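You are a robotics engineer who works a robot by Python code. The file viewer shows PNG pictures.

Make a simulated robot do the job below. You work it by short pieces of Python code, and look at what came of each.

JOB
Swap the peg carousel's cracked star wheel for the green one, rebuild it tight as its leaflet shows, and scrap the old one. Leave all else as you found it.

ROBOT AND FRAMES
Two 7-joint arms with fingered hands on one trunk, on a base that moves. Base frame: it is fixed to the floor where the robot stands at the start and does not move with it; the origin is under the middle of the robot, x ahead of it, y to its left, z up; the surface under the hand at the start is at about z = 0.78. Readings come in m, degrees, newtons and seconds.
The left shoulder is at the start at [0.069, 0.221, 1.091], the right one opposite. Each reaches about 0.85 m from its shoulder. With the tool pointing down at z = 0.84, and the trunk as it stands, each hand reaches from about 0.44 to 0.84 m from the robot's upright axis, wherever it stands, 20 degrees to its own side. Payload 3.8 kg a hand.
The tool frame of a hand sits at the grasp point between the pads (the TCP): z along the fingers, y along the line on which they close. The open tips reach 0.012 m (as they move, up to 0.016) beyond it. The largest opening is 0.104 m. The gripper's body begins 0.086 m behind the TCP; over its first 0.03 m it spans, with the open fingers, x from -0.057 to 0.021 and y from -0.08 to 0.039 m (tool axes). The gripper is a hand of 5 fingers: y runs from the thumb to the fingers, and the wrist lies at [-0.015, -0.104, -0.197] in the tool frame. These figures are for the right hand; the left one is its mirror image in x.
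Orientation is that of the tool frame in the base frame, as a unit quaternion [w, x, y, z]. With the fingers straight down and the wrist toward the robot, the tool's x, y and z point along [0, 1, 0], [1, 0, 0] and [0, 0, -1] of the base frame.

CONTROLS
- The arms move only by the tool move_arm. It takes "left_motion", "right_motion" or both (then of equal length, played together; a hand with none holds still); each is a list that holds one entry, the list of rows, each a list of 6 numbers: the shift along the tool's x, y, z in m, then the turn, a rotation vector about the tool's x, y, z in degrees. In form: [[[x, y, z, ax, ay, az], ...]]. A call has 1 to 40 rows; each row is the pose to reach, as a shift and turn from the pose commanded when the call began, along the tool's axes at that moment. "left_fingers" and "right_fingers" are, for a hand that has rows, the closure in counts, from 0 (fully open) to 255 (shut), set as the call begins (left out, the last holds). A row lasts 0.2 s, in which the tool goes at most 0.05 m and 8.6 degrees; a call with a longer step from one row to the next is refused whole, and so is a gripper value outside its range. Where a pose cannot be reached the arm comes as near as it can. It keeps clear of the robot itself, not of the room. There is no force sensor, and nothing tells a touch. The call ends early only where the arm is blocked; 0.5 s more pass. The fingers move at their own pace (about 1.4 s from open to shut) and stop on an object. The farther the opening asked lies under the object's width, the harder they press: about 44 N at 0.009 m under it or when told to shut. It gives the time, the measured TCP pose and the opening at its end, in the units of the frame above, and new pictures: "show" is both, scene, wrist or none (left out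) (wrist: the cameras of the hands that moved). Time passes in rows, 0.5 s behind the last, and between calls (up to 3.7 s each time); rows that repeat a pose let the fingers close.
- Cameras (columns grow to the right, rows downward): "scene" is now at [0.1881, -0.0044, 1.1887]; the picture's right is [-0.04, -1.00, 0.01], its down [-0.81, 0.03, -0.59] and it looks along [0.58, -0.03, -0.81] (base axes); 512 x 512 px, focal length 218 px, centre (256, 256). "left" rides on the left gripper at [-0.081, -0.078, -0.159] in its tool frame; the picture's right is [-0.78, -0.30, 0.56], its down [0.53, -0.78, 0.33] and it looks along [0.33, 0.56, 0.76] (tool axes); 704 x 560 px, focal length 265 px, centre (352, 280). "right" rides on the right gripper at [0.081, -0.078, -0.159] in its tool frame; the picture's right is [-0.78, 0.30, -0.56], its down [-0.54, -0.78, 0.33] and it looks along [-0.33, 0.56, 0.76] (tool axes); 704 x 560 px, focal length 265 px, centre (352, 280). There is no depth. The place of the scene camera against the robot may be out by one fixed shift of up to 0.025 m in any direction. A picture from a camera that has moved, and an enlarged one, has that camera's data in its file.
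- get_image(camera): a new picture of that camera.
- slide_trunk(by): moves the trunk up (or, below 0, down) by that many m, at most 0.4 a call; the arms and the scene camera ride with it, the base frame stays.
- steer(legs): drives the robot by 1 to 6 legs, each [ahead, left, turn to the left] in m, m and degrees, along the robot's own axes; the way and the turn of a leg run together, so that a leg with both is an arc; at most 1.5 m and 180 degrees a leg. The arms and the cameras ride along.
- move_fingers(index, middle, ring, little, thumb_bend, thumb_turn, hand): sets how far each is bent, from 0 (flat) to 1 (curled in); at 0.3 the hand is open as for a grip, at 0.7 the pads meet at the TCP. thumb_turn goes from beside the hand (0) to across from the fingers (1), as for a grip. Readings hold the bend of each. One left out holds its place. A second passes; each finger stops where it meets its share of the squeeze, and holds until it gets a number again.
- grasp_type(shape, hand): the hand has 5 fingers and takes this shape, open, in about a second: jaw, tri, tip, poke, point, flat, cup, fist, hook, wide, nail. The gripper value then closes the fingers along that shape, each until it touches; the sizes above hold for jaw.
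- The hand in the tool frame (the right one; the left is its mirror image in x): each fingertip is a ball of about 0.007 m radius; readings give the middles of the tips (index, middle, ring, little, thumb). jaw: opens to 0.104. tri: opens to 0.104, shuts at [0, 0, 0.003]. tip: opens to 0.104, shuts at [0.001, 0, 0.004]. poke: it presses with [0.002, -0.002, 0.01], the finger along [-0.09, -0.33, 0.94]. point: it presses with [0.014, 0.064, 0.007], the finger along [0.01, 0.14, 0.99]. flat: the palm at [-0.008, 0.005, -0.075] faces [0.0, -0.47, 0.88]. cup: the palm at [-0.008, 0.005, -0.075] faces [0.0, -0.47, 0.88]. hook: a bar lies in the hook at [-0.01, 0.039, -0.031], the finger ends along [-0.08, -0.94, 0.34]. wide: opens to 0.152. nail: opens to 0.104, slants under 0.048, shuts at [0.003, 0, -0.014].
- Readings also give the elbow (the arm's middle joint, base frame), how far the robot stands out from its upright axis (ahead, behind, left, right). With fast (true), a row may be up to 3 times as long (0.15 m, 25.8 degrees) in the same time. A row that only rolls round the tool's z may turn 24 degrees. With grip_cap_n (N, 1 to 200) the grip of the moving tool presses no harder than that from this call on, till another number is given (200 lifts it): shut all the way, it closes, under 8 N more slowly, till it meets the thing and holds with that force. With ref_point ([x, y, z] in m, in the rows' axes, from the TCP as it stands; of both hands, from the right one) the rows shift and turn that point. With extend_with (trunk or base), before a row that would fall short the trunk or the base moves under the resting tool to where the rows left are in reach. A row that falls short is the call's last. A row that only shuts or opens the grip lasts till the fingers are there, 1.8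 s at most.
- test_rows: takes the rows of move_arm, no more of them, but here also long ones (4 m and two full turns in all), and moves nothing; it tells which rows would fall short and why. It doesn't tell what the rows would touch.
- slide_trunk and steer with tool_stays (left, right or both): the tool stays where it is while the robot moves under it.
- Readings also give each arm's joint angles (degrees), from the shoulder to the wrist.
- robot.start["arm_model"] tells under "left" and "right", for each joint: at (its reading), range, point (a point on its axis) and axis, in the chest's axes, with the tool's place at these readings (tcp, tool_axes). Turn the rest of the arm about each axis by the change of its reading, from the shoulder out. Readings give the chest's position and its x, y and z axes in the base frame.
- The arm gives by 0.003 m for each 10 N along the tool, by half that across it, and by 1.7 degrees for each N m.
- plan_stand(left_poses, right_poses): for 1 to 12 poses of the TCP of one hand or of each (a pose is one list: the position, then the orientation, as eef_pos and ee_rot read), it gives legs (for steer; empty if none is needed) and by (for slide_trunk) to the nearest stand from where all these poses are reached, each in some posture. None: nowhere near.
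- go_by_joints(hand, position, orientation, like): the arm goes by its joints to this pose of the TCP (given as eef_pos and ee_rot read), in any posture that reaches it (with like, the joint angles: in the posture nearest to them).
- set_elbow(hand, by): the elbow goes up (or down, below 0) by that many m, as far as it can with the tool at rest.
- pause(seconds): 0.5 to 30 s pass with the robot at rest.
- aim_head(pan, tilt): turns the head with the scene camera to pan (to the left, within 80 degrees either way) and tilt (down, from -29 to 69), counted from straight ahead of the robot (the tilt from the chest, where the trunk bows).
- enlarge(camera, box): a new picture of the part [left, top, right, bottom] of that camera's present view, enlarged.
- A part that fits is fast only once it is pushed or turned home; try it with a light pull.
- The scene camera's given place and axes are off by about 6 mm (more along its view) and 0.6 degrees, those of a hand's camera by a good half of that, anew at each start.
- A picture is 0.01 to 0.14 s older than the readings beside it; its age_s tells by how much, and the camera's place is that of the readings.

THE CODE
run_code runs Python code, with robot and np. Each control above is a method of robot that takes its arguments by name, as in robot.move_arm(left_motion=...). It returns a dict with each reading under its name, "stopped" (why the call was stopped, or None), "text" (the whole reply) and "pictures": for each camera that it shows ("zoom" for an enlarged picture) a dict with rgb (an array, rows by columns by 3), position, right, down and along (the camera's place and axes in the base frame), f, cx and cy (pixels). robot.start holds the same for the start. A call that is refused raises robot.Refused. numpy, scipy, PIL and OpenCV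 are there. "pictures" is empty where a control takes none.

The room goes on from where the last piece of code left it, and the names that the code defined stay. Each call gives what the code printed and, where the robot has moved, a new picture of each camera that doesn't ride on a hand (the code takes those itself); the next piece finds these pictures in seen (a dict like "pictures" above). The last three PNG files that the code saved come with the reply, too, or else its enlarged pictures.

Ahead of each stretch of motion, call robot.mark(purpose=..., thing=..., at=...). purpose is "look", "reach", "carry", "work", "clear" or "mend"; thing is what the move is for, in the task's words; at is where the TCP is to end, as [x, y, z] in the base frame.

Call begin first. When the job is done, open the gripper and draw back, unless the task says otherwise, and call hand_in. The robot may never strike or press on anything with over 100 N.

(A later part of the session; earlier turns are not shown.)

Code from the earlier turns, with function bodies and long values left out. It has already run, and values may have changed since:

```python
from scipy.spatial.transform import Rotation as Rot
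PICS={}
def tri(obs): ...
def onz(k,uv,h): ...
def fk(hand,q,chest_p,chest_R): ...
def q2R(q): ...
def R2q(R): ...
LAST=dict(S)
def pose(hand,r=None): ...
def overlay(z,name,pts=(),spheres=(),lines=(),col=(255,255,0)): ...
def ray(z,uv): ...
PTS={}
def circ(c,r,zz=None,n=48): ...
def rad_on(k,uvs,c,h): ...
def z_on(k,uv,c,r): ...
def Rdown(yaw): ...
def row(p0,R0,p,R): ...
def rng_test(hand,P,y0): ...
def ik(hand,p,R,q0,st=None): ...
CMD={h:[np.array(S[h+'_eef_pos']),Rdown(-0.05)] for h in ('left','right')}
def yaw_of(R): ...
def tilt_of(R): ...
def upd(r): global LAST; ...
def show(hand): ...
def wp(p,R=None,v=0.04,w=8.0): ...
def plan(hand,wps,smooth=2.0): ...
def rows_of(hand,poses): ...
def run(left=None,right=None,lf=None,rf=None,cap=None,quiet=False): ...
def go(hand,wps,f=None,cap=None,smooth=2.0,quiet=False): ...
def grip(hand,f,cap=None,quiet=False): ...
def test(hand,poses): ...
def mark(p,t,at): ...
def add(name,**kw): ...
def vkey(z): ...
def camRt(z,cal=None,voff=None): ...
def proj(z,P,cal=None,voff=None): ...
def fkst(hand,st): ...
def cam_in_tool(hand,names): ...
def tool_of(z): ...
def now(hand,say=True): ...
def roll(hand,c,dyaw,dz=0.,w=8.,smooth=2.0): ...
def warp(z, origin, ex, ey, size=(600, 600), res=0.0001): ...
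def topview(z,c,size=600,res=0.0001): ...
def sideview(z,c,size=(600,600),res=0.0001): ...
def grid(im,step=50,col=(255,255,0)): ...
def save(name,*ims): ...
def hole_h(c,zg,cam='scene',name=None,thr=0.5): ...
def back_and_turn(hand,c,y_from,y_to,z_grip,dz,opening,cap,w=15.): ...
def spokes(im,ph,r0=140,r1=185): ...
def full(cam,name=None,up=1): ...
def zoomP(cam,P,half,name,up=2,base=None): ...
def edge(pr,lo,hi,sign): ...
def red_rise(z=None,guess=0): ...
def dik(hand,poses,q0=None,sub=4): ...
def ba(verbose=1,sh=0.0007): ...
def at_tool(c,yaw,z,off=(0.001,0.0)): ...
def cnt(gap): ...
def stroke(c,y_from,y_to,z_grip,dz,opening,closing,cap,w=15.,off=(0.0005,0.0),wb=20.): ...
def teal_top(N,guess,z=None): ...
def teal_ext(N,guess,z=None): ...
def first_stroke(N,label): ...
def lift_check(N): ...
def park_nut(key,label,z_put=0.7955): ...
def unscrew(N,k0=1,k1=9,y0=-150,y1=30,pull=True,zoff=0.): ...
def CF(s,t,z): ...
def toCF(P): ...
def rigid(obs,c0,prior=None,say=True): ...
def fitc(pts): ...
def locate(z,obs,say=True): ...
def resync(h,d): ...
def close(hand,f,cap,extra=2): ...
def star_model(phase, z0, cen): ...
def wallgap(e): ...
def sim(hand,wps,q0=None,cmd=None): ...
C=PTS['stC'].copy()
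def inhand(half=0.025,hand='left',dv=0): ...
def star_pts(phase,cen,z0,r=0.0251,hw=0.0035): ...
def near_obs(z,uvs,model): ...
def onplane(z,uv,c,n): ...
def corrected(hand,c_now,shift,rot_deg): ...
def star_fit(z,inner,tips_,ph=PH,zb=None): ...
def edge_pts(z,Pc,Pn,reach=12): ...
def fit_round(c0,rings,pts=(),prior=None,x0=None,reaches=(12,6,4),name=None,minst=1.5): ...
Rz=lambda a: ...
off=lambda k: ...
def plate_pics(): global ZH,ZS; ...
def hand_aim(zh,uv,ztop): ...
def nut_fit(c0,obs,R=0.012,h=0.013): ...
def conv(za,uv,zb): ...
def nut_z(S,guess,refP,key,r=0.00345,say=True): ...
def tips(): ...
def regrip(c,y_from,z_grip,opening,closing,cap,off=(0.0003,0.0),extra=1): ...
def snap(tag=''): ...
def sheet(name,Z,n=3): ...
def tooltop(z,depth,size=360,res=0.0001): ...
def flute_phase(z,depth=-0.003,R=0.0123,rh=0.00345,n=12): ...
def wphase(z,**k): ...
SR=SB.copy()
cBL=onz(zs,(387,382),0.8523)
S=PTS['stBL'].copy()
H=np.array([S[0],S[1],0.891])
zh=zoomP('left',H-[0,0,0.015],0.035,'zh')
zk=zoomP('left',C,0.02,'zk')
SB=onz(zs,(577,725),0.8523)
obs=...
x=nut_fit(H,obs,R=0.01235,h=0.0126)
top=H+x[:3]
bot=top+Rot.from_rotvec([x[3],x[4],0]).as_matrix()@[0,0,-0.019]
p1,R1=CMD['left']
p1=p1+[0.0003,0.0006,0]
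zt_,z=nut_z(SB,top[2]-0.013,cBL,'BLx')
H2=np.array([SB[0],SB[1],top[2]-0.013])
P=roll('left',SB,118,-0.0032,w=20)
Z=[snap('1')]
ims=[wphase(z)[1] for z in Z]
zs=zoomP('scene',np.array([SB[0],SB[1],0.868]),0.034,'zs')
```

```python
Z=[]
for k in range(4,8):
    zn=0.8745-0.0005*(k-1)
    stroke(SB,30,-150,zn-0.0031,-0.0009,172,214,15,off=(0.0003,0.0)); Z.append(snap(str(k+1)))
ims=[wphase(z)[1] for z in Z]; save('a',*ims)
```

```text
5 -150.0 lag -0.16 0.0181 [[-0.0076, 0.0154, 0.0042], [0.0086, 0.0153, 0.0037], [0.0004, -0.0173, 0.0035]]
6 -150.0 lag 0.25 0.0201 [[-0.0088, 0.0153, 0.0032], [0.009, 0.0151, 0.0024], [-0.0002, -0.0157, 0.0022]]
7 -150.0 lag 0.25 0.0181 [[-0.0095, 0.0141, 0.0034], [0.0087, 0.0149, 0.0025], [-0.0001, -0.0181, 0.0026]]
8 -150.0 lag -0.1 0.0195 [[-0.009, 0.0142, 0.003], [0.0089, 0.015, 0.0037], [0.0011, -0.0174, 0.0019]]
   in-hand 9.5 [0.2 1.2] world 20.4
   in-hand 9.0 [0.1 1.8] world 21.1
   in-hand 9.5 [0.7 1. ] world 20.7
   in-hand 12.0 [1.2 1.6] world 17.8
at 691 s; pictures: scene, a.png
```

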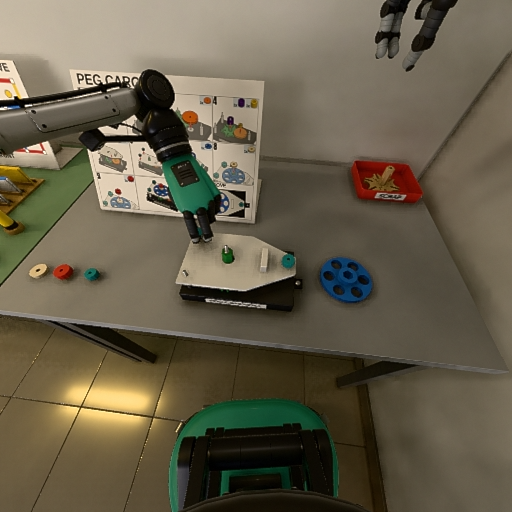

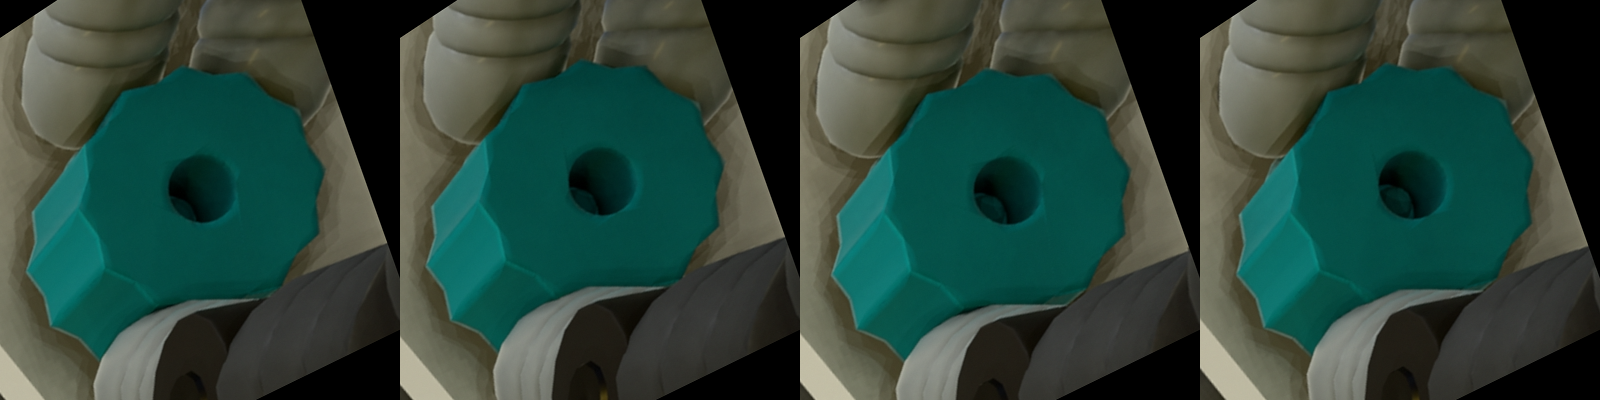

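```python
def tighten(c,steps,step=25,thr=4,**k):
    global Z,IM
    w0,im=wphase(Z[-1],**k); IM=[im]; per=360/k.get('n',12)
    for i in range(steps):
        run(left=roll('left',c,-step,-0.00007,w=9),quiet=True); Z.append(snap())
        w1,im=wphase(Z[-1],**k); IM.append(im)
        slip=((w1-(w0-step))+5)%per-5; print('   slip',round(slip,1)); w0=w1
        if slip>thr: break
    save('a',*IM[-4:])
regrip(SB,30,0.8680,172,236,44)
Z=[snap()]
tighten(SB,6)
```

```text
30.0 lag 0.16 0.0122 [[-0.0083, 0.014, 0.0036], [0.009, 0.0137, 0.0037], [-0.0002, -0.0159, 0.0028]]
   in-hand 12.5 [0.6 2.2] world 17.7
 5.0 lag 0.11 0.0114 [[-0.0103, 0.0142, 0.005], [0.0104, 0.0117, 0.0025], [-0.0002, -0.0159, 0.0028]]
   in-hand 20.0 [-1.4  1.7] world 15.0
   slip 22.4
at 698 s; pictures: scene, a.png
```

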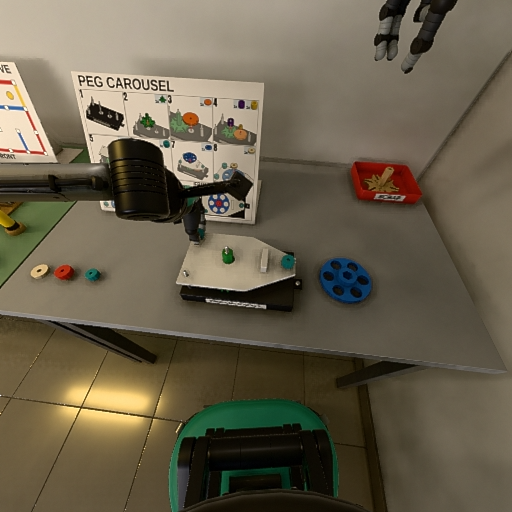

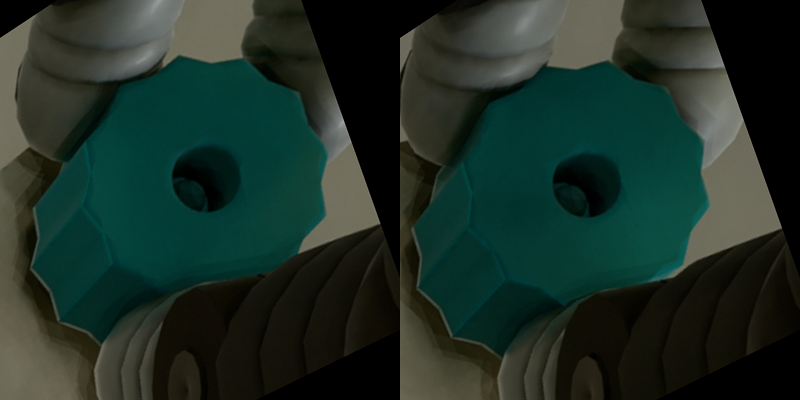

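```python
run(left=[tuple(CMD['left'])]+roll('left',SB,-25,-0.00007,w=9),lf=222,cap=30,quiet=True); Z.append(snap())
w,im=wphase(Z[-1]); save('a',IM[-1],im)
```

```text
-20.0 lag -0.11 0.0142 [[-0.0106, 0.0147, 0.0048], [0.0097, 0.0128, 0.0038], [0.0, -0.0172, 0.0034]]
   in-hand 25.5 [-0.8  1.1] world 14.5
at 699 s; pictures: scene, a.png
```

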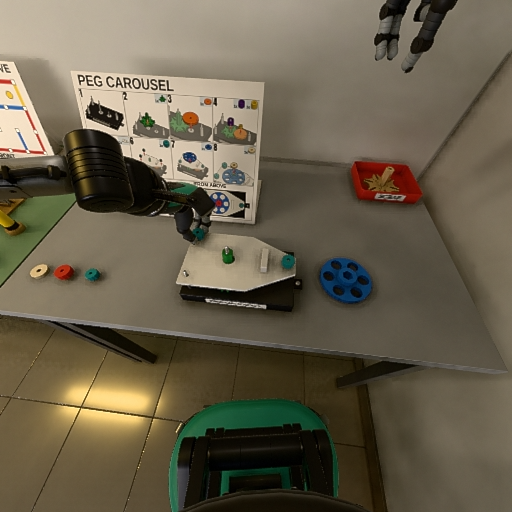

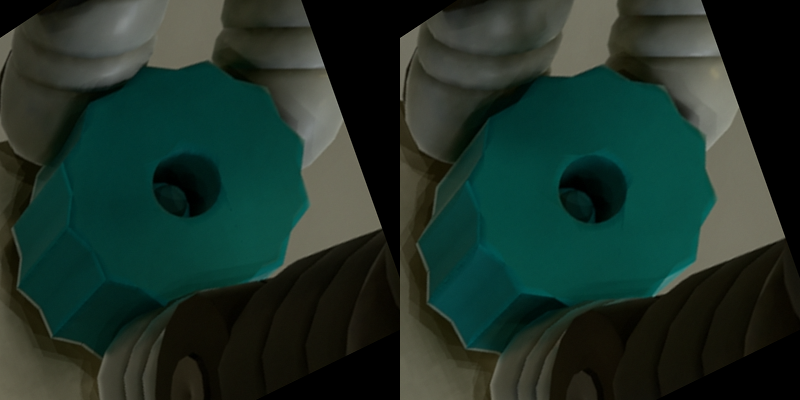

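```python
run(left=roll('left',SB,-12,0,w=5),quiet=True); Z.append(snap())
w,im2=wphase(Z[-1]); save('a',im,im2)
```

```text
-32.0 lag 0.25 0.0148 [[-0.0085, 0.0147, 0.0049], [0.0094, 0.0128, 0.0039], [-0.0012, -0.0174, 0.0033]]
   in-hand 20.5 [-0.6  0.6] world 7.7
at 701 s; pictures: scene, a.png
```

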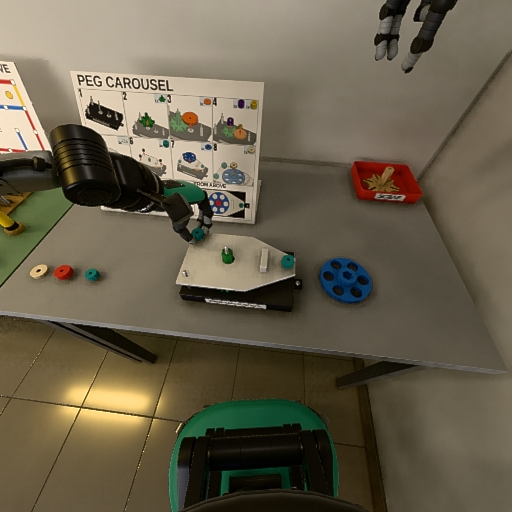

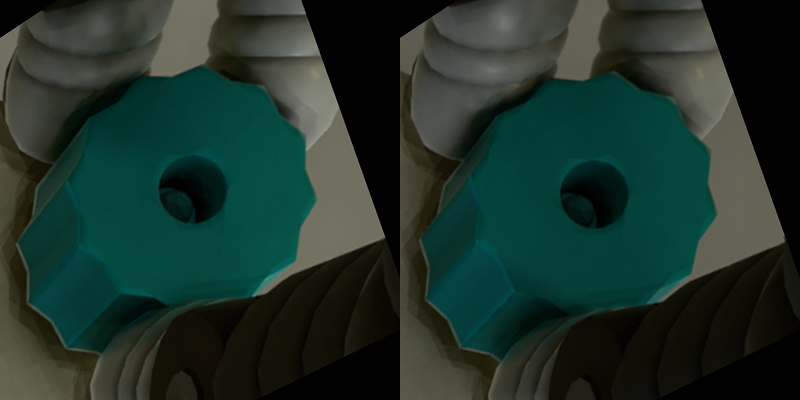

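```python
IM=[im2]
run(left=[tuple(CMD['left'])]+roll('left',SB,-15,0,w=5),lf=230,cap=40,quiet=True); Z.append(snap()); IM.append(wphase(Z[-1])[1])
save('a',*IM)
```

```text
-47.0 lag 0.33 0.0141 [[-0.0096, 0.0139, 0.0051], [0.0087, 0.0139, 0.0037], [-0.0007, -0.0172, 0.0025]]
   in-hand 16.5 [-0.2  1.1] world 26.7
at 703 s; pictures: scene, a.png
```

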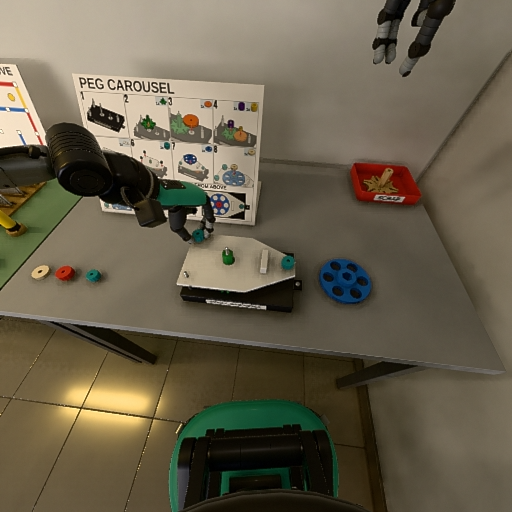

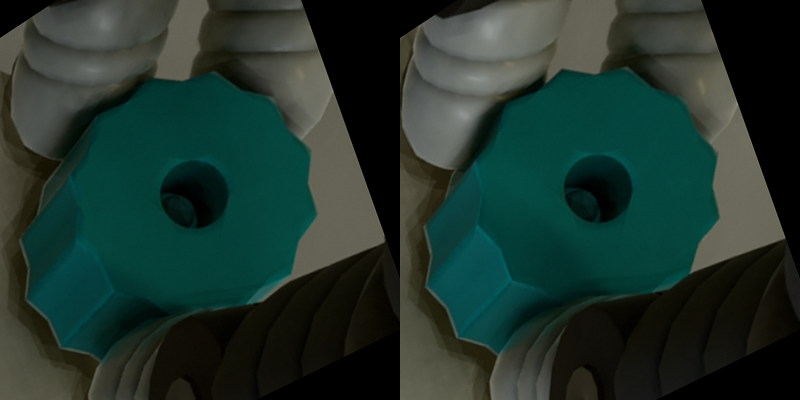

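```python
def pull_tight(c,nmax,step=18,lf=None,cap=None,**k):
    global IM
    w0,im=wphase(Z[-1],**k); IM=[im]; per=360/k.get('n',12)
    for i in range(nmax):
        run(left=roll('left',c,-step,-0.00003,w=6),lf=lf,cap=cap,quiet=True); Z.append(snap())
        w1,im=wphase(Z[-1],**k); IM.append(im)
        adv=((w0-w1)+3)%per-3; w0=w1
        lag=(yaw_of(pose('left')[1])-yaw_of(CMD['left'][1])+180)%360-180; tx=LAST['left_fingertips'][4][0]
        print('   advance',round(adv,1))
        if adv<0.4*step or (tx<-0.002 and lag>0.4): break
    save('a',*IM[-4:])
pull_tight(SB,3,lf=238,cap=44)
```

```text
in-hand 16.5 [-0.2  1.1] world 26.7
 -65.0 lag 0.29 0.0118 [[-0.0115, 0.0127, 0.0034], [0.0105, 0.0132, 0.0042], [-0.0017, -0.0153, 0.0026]]
   in-hand 5.0 [0.7 2.3] world 20.2
   advance 6.4
at 704 s; pictures: scene, a.png
```

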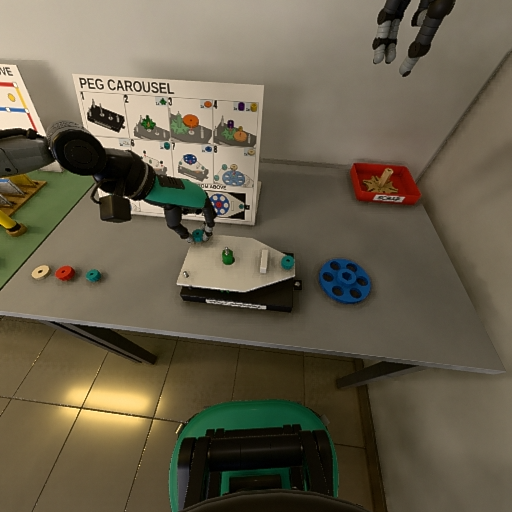

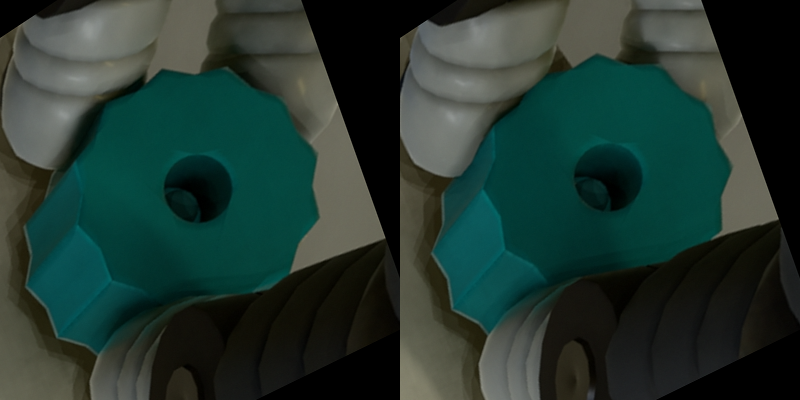

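```python
pull_tight(SB,1,step=12)
```

```text
in-hand 5.0 [0.7 2.3] world 20.2
 -77.0 lag 0.44 0.0112 [[-0.0114, 0.0118, 0.0046], [0.0093, 0.0128, 0.0035], [-0.0018, -0.0156, 0.0031]]
   in-hand 3.5 [0.2 2. ] world 10.0
   advance 10.2
at 705 s; pictures: scene, a.png
```

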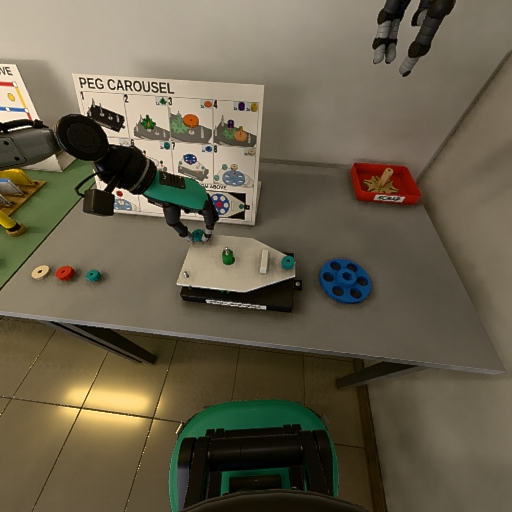

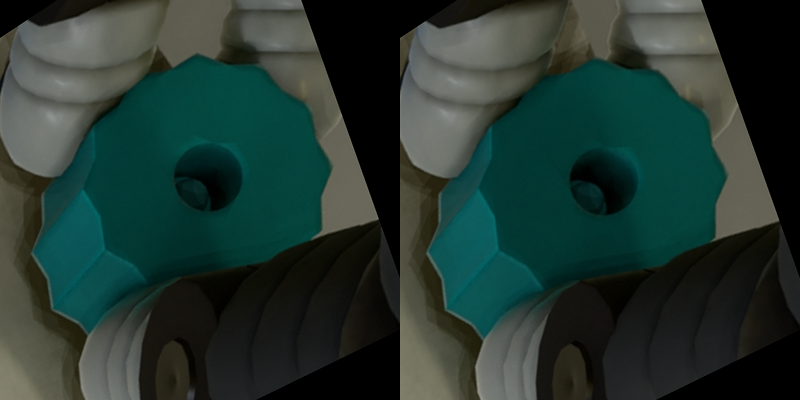

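```python
pull_tight(SB,3,step=18)
```

```text
in-hand 3.5 [0.2 2. ] world 10.0
 -95.0 lag 0.41 0.0122 [[-0.0115, 0.0136, 0.0037], [0.0093, 0.0128, 0.0035], [-0.0025, -0.0151, 0.0028]]
   in-hand 29.5 [0.8 2.2] world 26.1
   advance 13.9
at 707 s; pictures: scene, a.png
```

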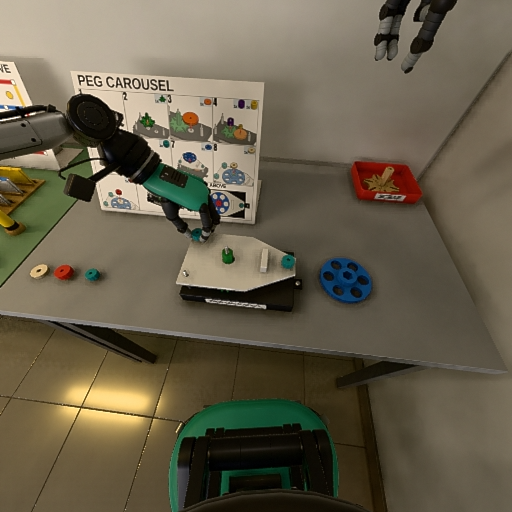

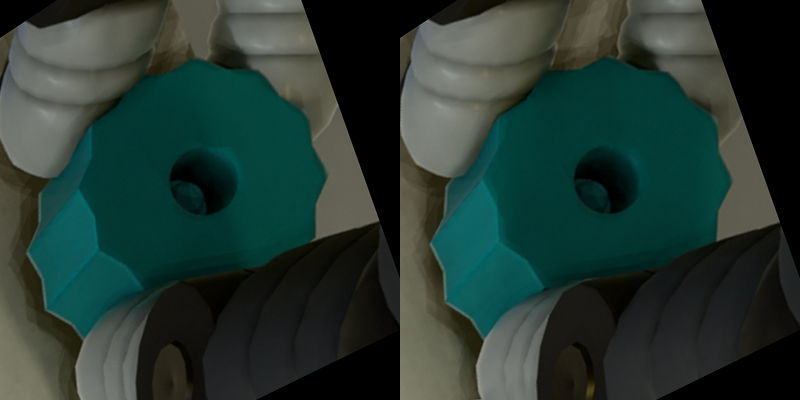

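```python
pull_tight(SB,1,step=18)
zt_,z=nut_z(SB,0.8708,cBL,'BLx')
```

```text
in-hand 29.5 [0.8 2.2] world 26.1
 -113.0 lag 0.74 0.0121 [[-0.0115, 0.0136, 0.0037], [0.0093, 0.0128, 0.0035], [-0.0024, -0.0164, 0.0024]]
   in-hand 25.5 [0.2 2. ] world 12.1
   advance 13.9
  nut top 0.87031 ref shift [-4.  -2.2] 0.57 dy -0.11
at 708 s; pictures: scene, a.png
```

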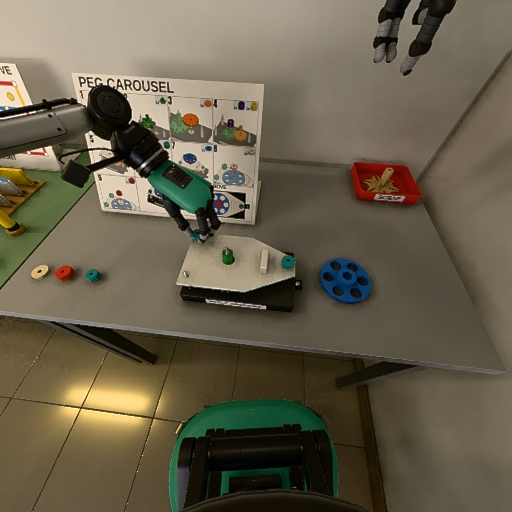

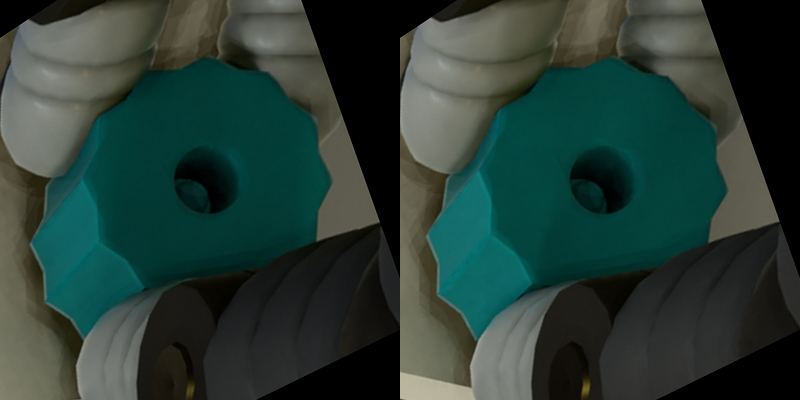

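```python
pull_tight(SB,1,step=18)
```

```text
in-hand 25.5 [0.2 2. ] world 12.1
 -131.0 lag -0.48 0.005 [[-0.0097, 0.0103, 0.0054], [0.0089, 0.0107, 0.0035], [0.0127, 0.0033, -0.0038]]
   in-hand 27.0 [1.  3.2] world 21.5
   advance 20.6
at 709 s; pictures: scene, a.png
```

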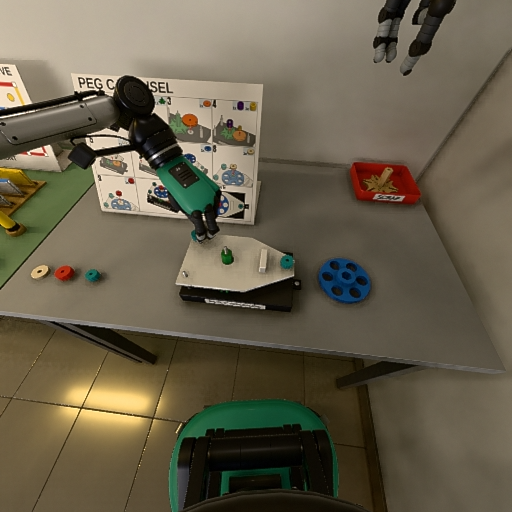

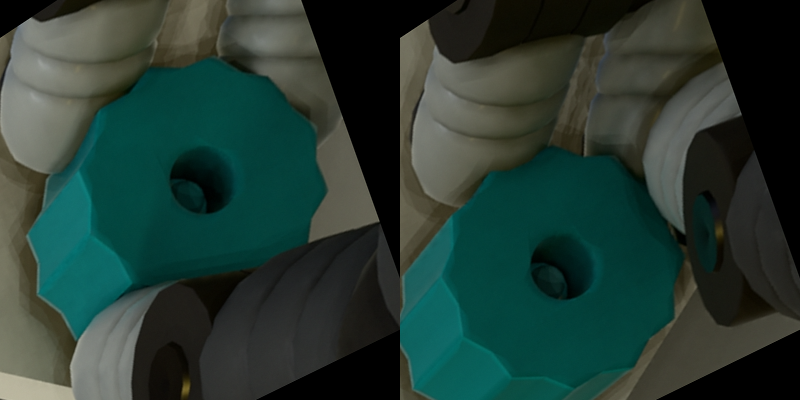

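```python
mark('clear','teal nut',[SB[0],SB[1],0.91])
p1,R1=CMD['left']
run(left=[(p1,R1)]*3,lf=160)
Z.append(snap()); w,im=wphase(Z[-1]); save('a',im)
zs=zoomP('scene',np.array([SB[0],SB[1],0.868]),0.05,'zs')
```

```text
left t 710.7 p [0.4973 0.1063 0.8679] yaw -131.1 err mm [1.5 1.4 0.2] deg [-0.03  0.25 -0.11] gap 0.0377 
 -131.0 lag -0.11 0.0377 [[-0.0099, 0.0256, 0.0044], [0.0082, 0.0255, 0.0048], [-0.0001, -0.0279, 0.0036]]
   in-hand 5.5 [1.6 1.8] world 13.4
at 711 s; pictures: scene, a.png, zs.png
```

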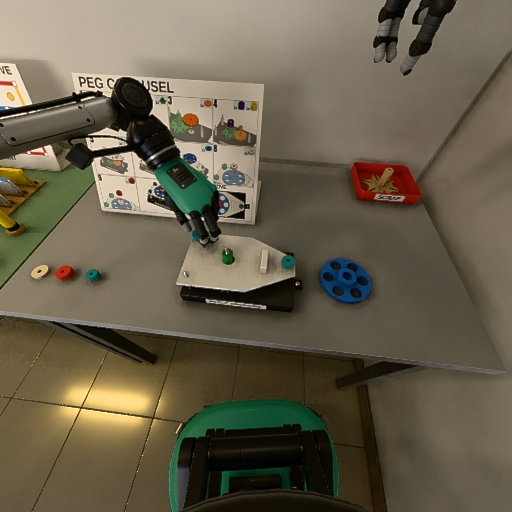

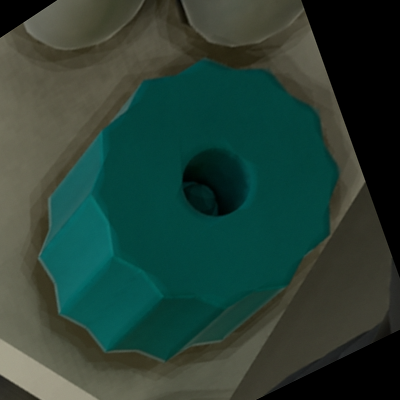

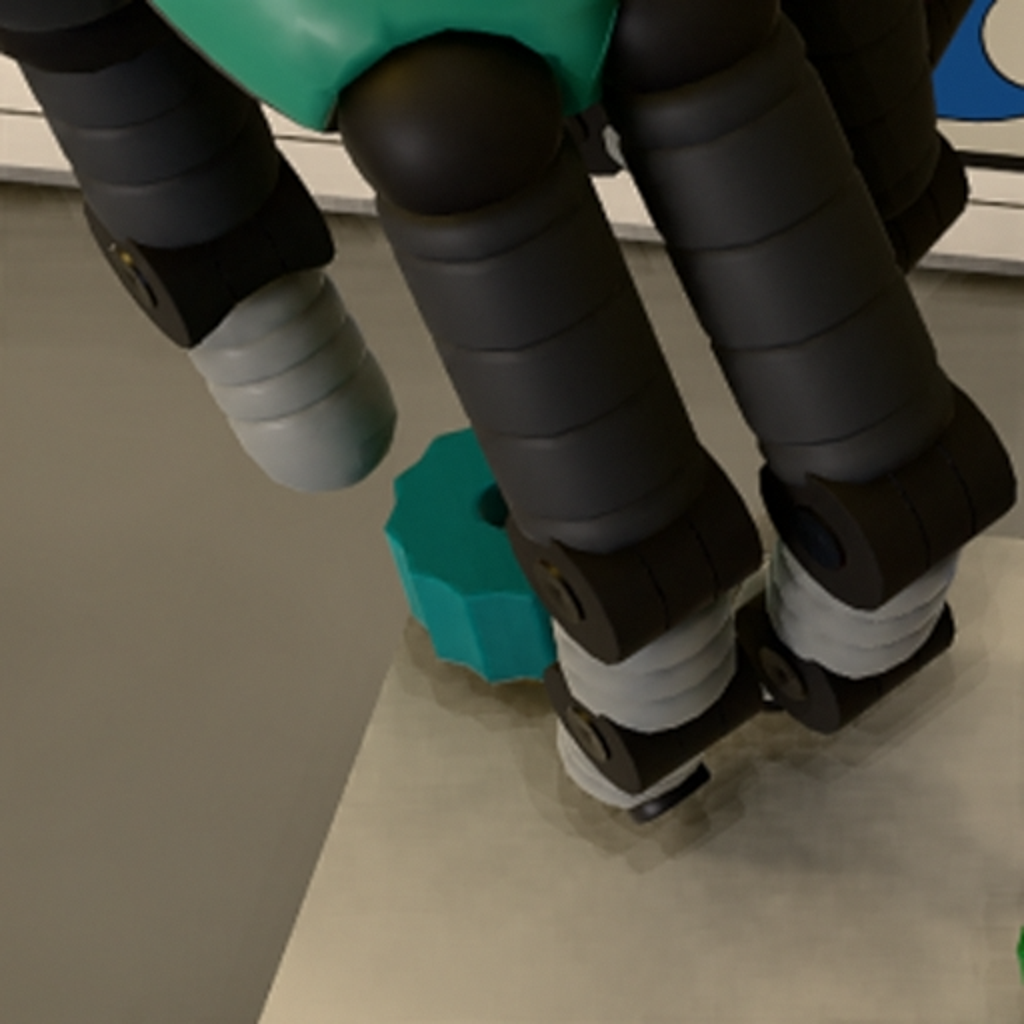

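```python
SBL=SB.copy()
p1,R1=CMD['left']
N=np.array([0.4514,0.3383,0.7995])
mark('reach','teal nut',[N[0],N[1],0.7965])
go('left',[wp([p1[0],p1[1],0.895],R1,v=0.018),wp([0.478,0.20,0.895],-108,v=0.04),wp([N[0],N[1],0.865],-80,v=0.035),wp([N[0],N[1],0.825],-80,v=0.018)],smooth=2)
zh=zoomP('left',N,0.03,'zh')
zs=zoomP('scene',np.array([*PTS['stFL'][:2],0.86]),0.035,'zs')
# compare seated heights with the first pictures
zb=zoomP('scene',np.array([*SBL[:2],0.866]),0.034,None); zr=zoomP('scene',np.array([*SR[:2],0.866]),0.034,None)
ims=[]
for k in ('s2','s3','s4'):
    for nm in ('nR','nBL','nFL'):
        uv=proj(PICS[k],PTS[nm])/PICS[k].get('up',1)
        if 40<uv[0]<470 and 40<uv[1]<470: print(k,nm); ims.append(grid(sideview(PICS[k],PTS[nm]-[0,0,0.012],(380,520))))
ims+= [grid(sideview(zb,PTS['nBL']-[0,0,0.012],(380,520))),grid(sideview(zr,PTS['nR']-[0,0,0.012],(380,520)))]
save('a',*ims)
```

```text
left t 713.8 p [0.4503 0.3382 0.8258] yaw -79.8 err mm [-1.1 -0.1  0.8] deg [ 0.25 -0.21  0.21] gap 0.0377 
s3 nFL
s4 nR
at 714 s; pictures: scene, zh.png, zs.png, a.png
```

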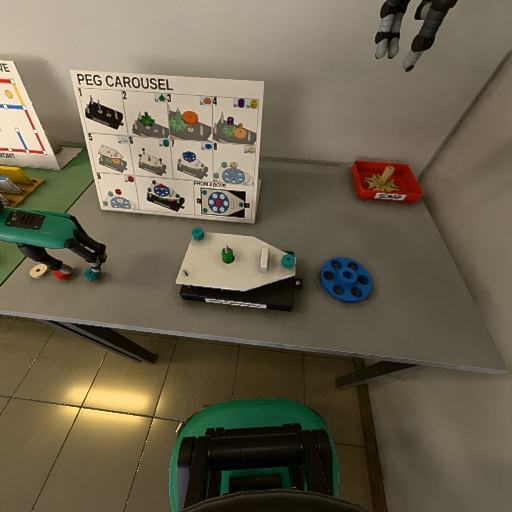

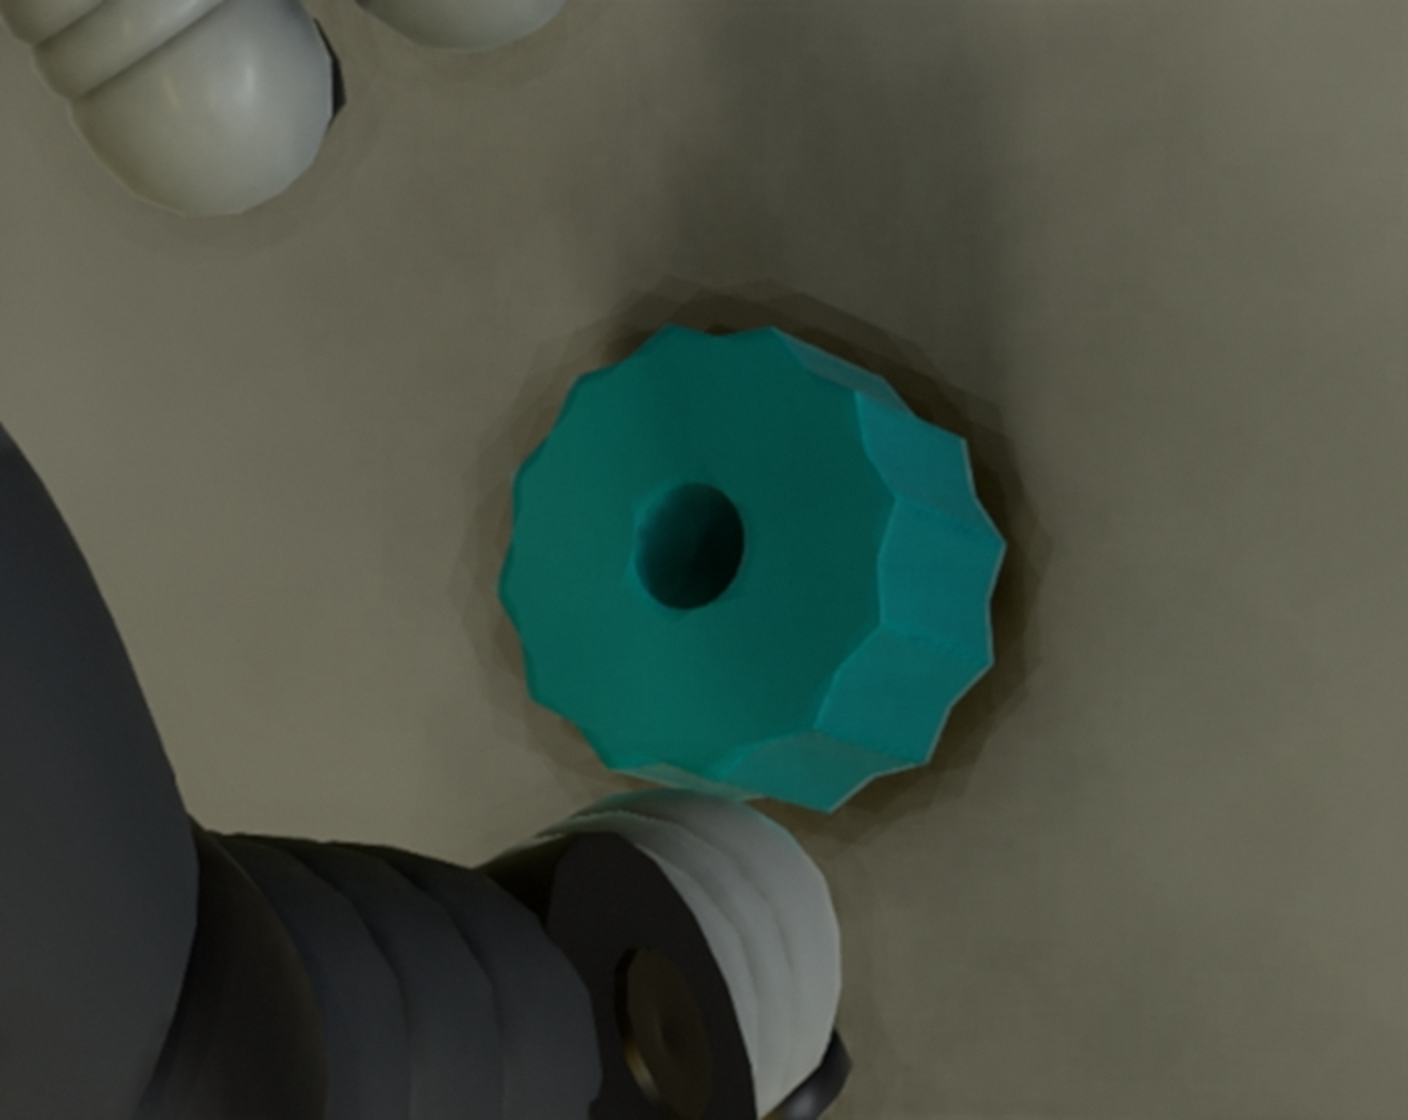

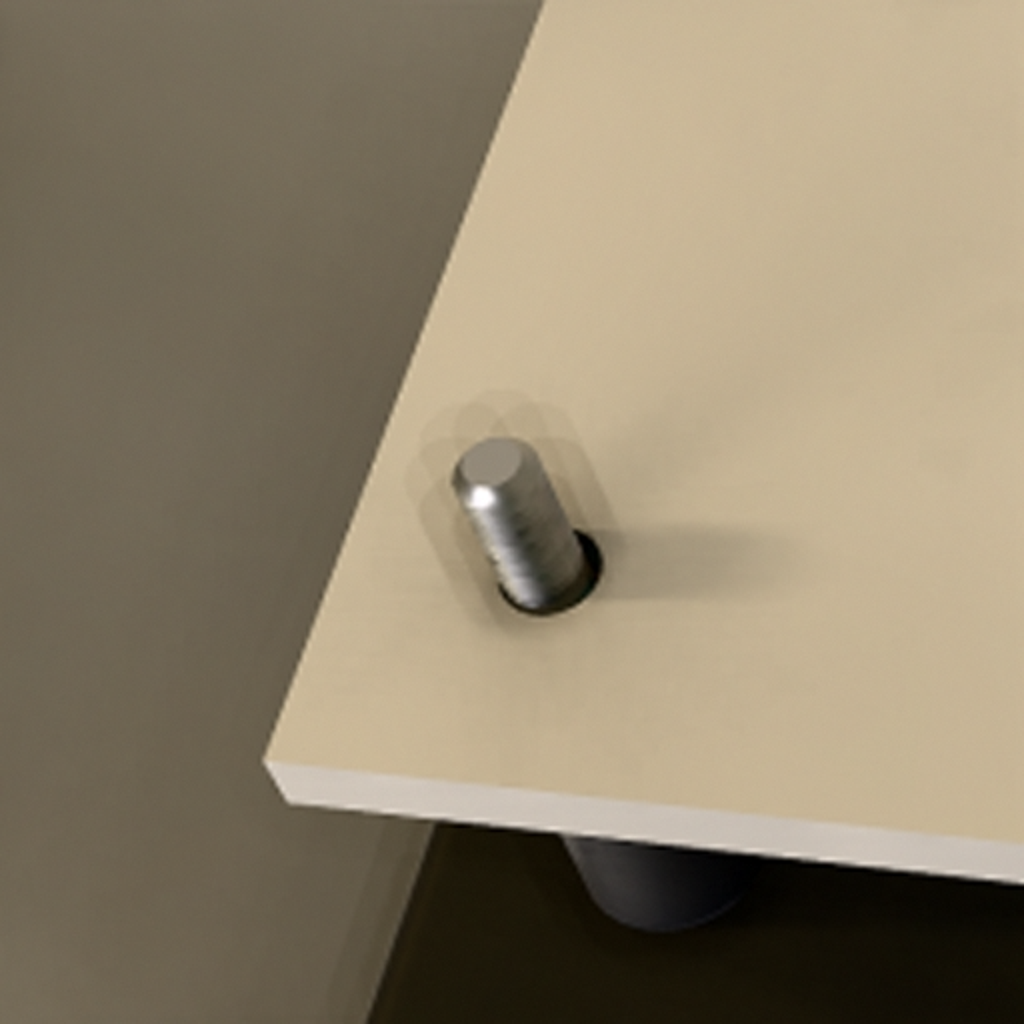

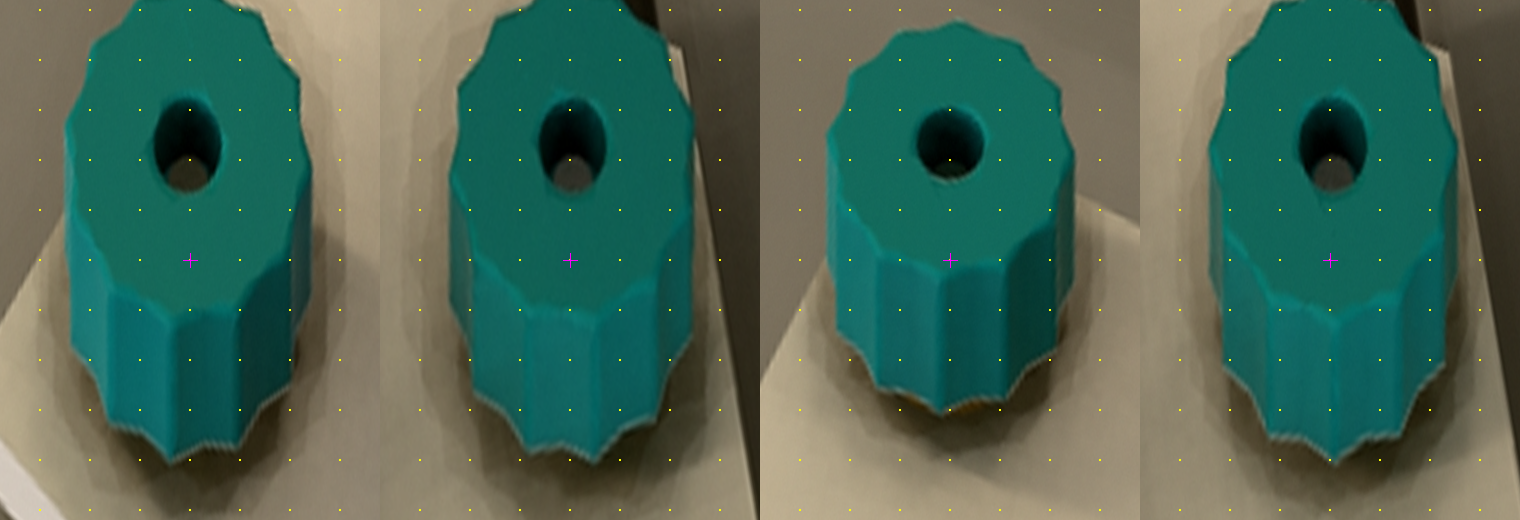

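```python
stud_top=onz(zs,(491,462),0.8667); cFL=onz(zs,(263,761),0.8523); print('stud',stud_top.round(4),PTS['stFL'],'corner',cFL.round(4))
g=hand_aim(zh,(691,546),0.7995); print(g)
g=0.5*(g+N[:2])
go('left',[wp([g[0],g[1],0.7968],-80,v=0.012)])
close('left',215,15,2)
assert 0.0165<LAST['left_finger_gap']<0.025
S=stud_top.copy()
mark('carry','teal nut',[S[0],S[1],0.873])
go('left',[wp([g[0],g[1],0.84],-80,v=0.02),wp([0.43,0.23,0.903],-80,v=0.035),wp([S[0]+0.002,S[1]+0.012,0.91],-80,v=0.035),wp([S[0],S[1],0.902],-80,v=0.012),wp([S[0],S[1],0.888],-80,v=0.008)],smooth=2)
H=np.array([S[0],S[1],0.891])
zh=zoomP('left',H-[0,0,0.015],0.035,'zh'); zs=zoomP('scene',H-[0,0,0.015],0.035,'zs'); zk=zoomP('left',C,0.02,'zk')
```

```text
stud [0.4071 0.119  0.8667] [0.4072 0.119  0.8666] corner [0.3926 0.136  0.8523]
[0.4536 0.3381]
left t 715.0 p [0.4532 0.3379 0.7976] yaw -79.8 err mm [ 0.7 -0.3  0.8] deg [ 0.24 -0.09  0.21] gap 0.0377 
left t 716.7 p [0.4529 0.3381 0.7975] yaw -79.8 err mm [ 0.4 -0.1  0.7] deg [ 0.25 -0.21  0.21] gap 0.0177 
  tips [[-0.0091, 0.0148, 0.0046], [0.0075, 0.0156, 0.0039], [0.0, -0.0168, 0.0038]]
left t 720.0 p [0.4077 0.1195 0.8884] yaw -79.8 err mm [0.6 0.5 0.4] deg [-0.12  0.1   0.21] gap 0.0169
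at 720 s; pictures: scene, zh.png, zs.png, zk.png
```

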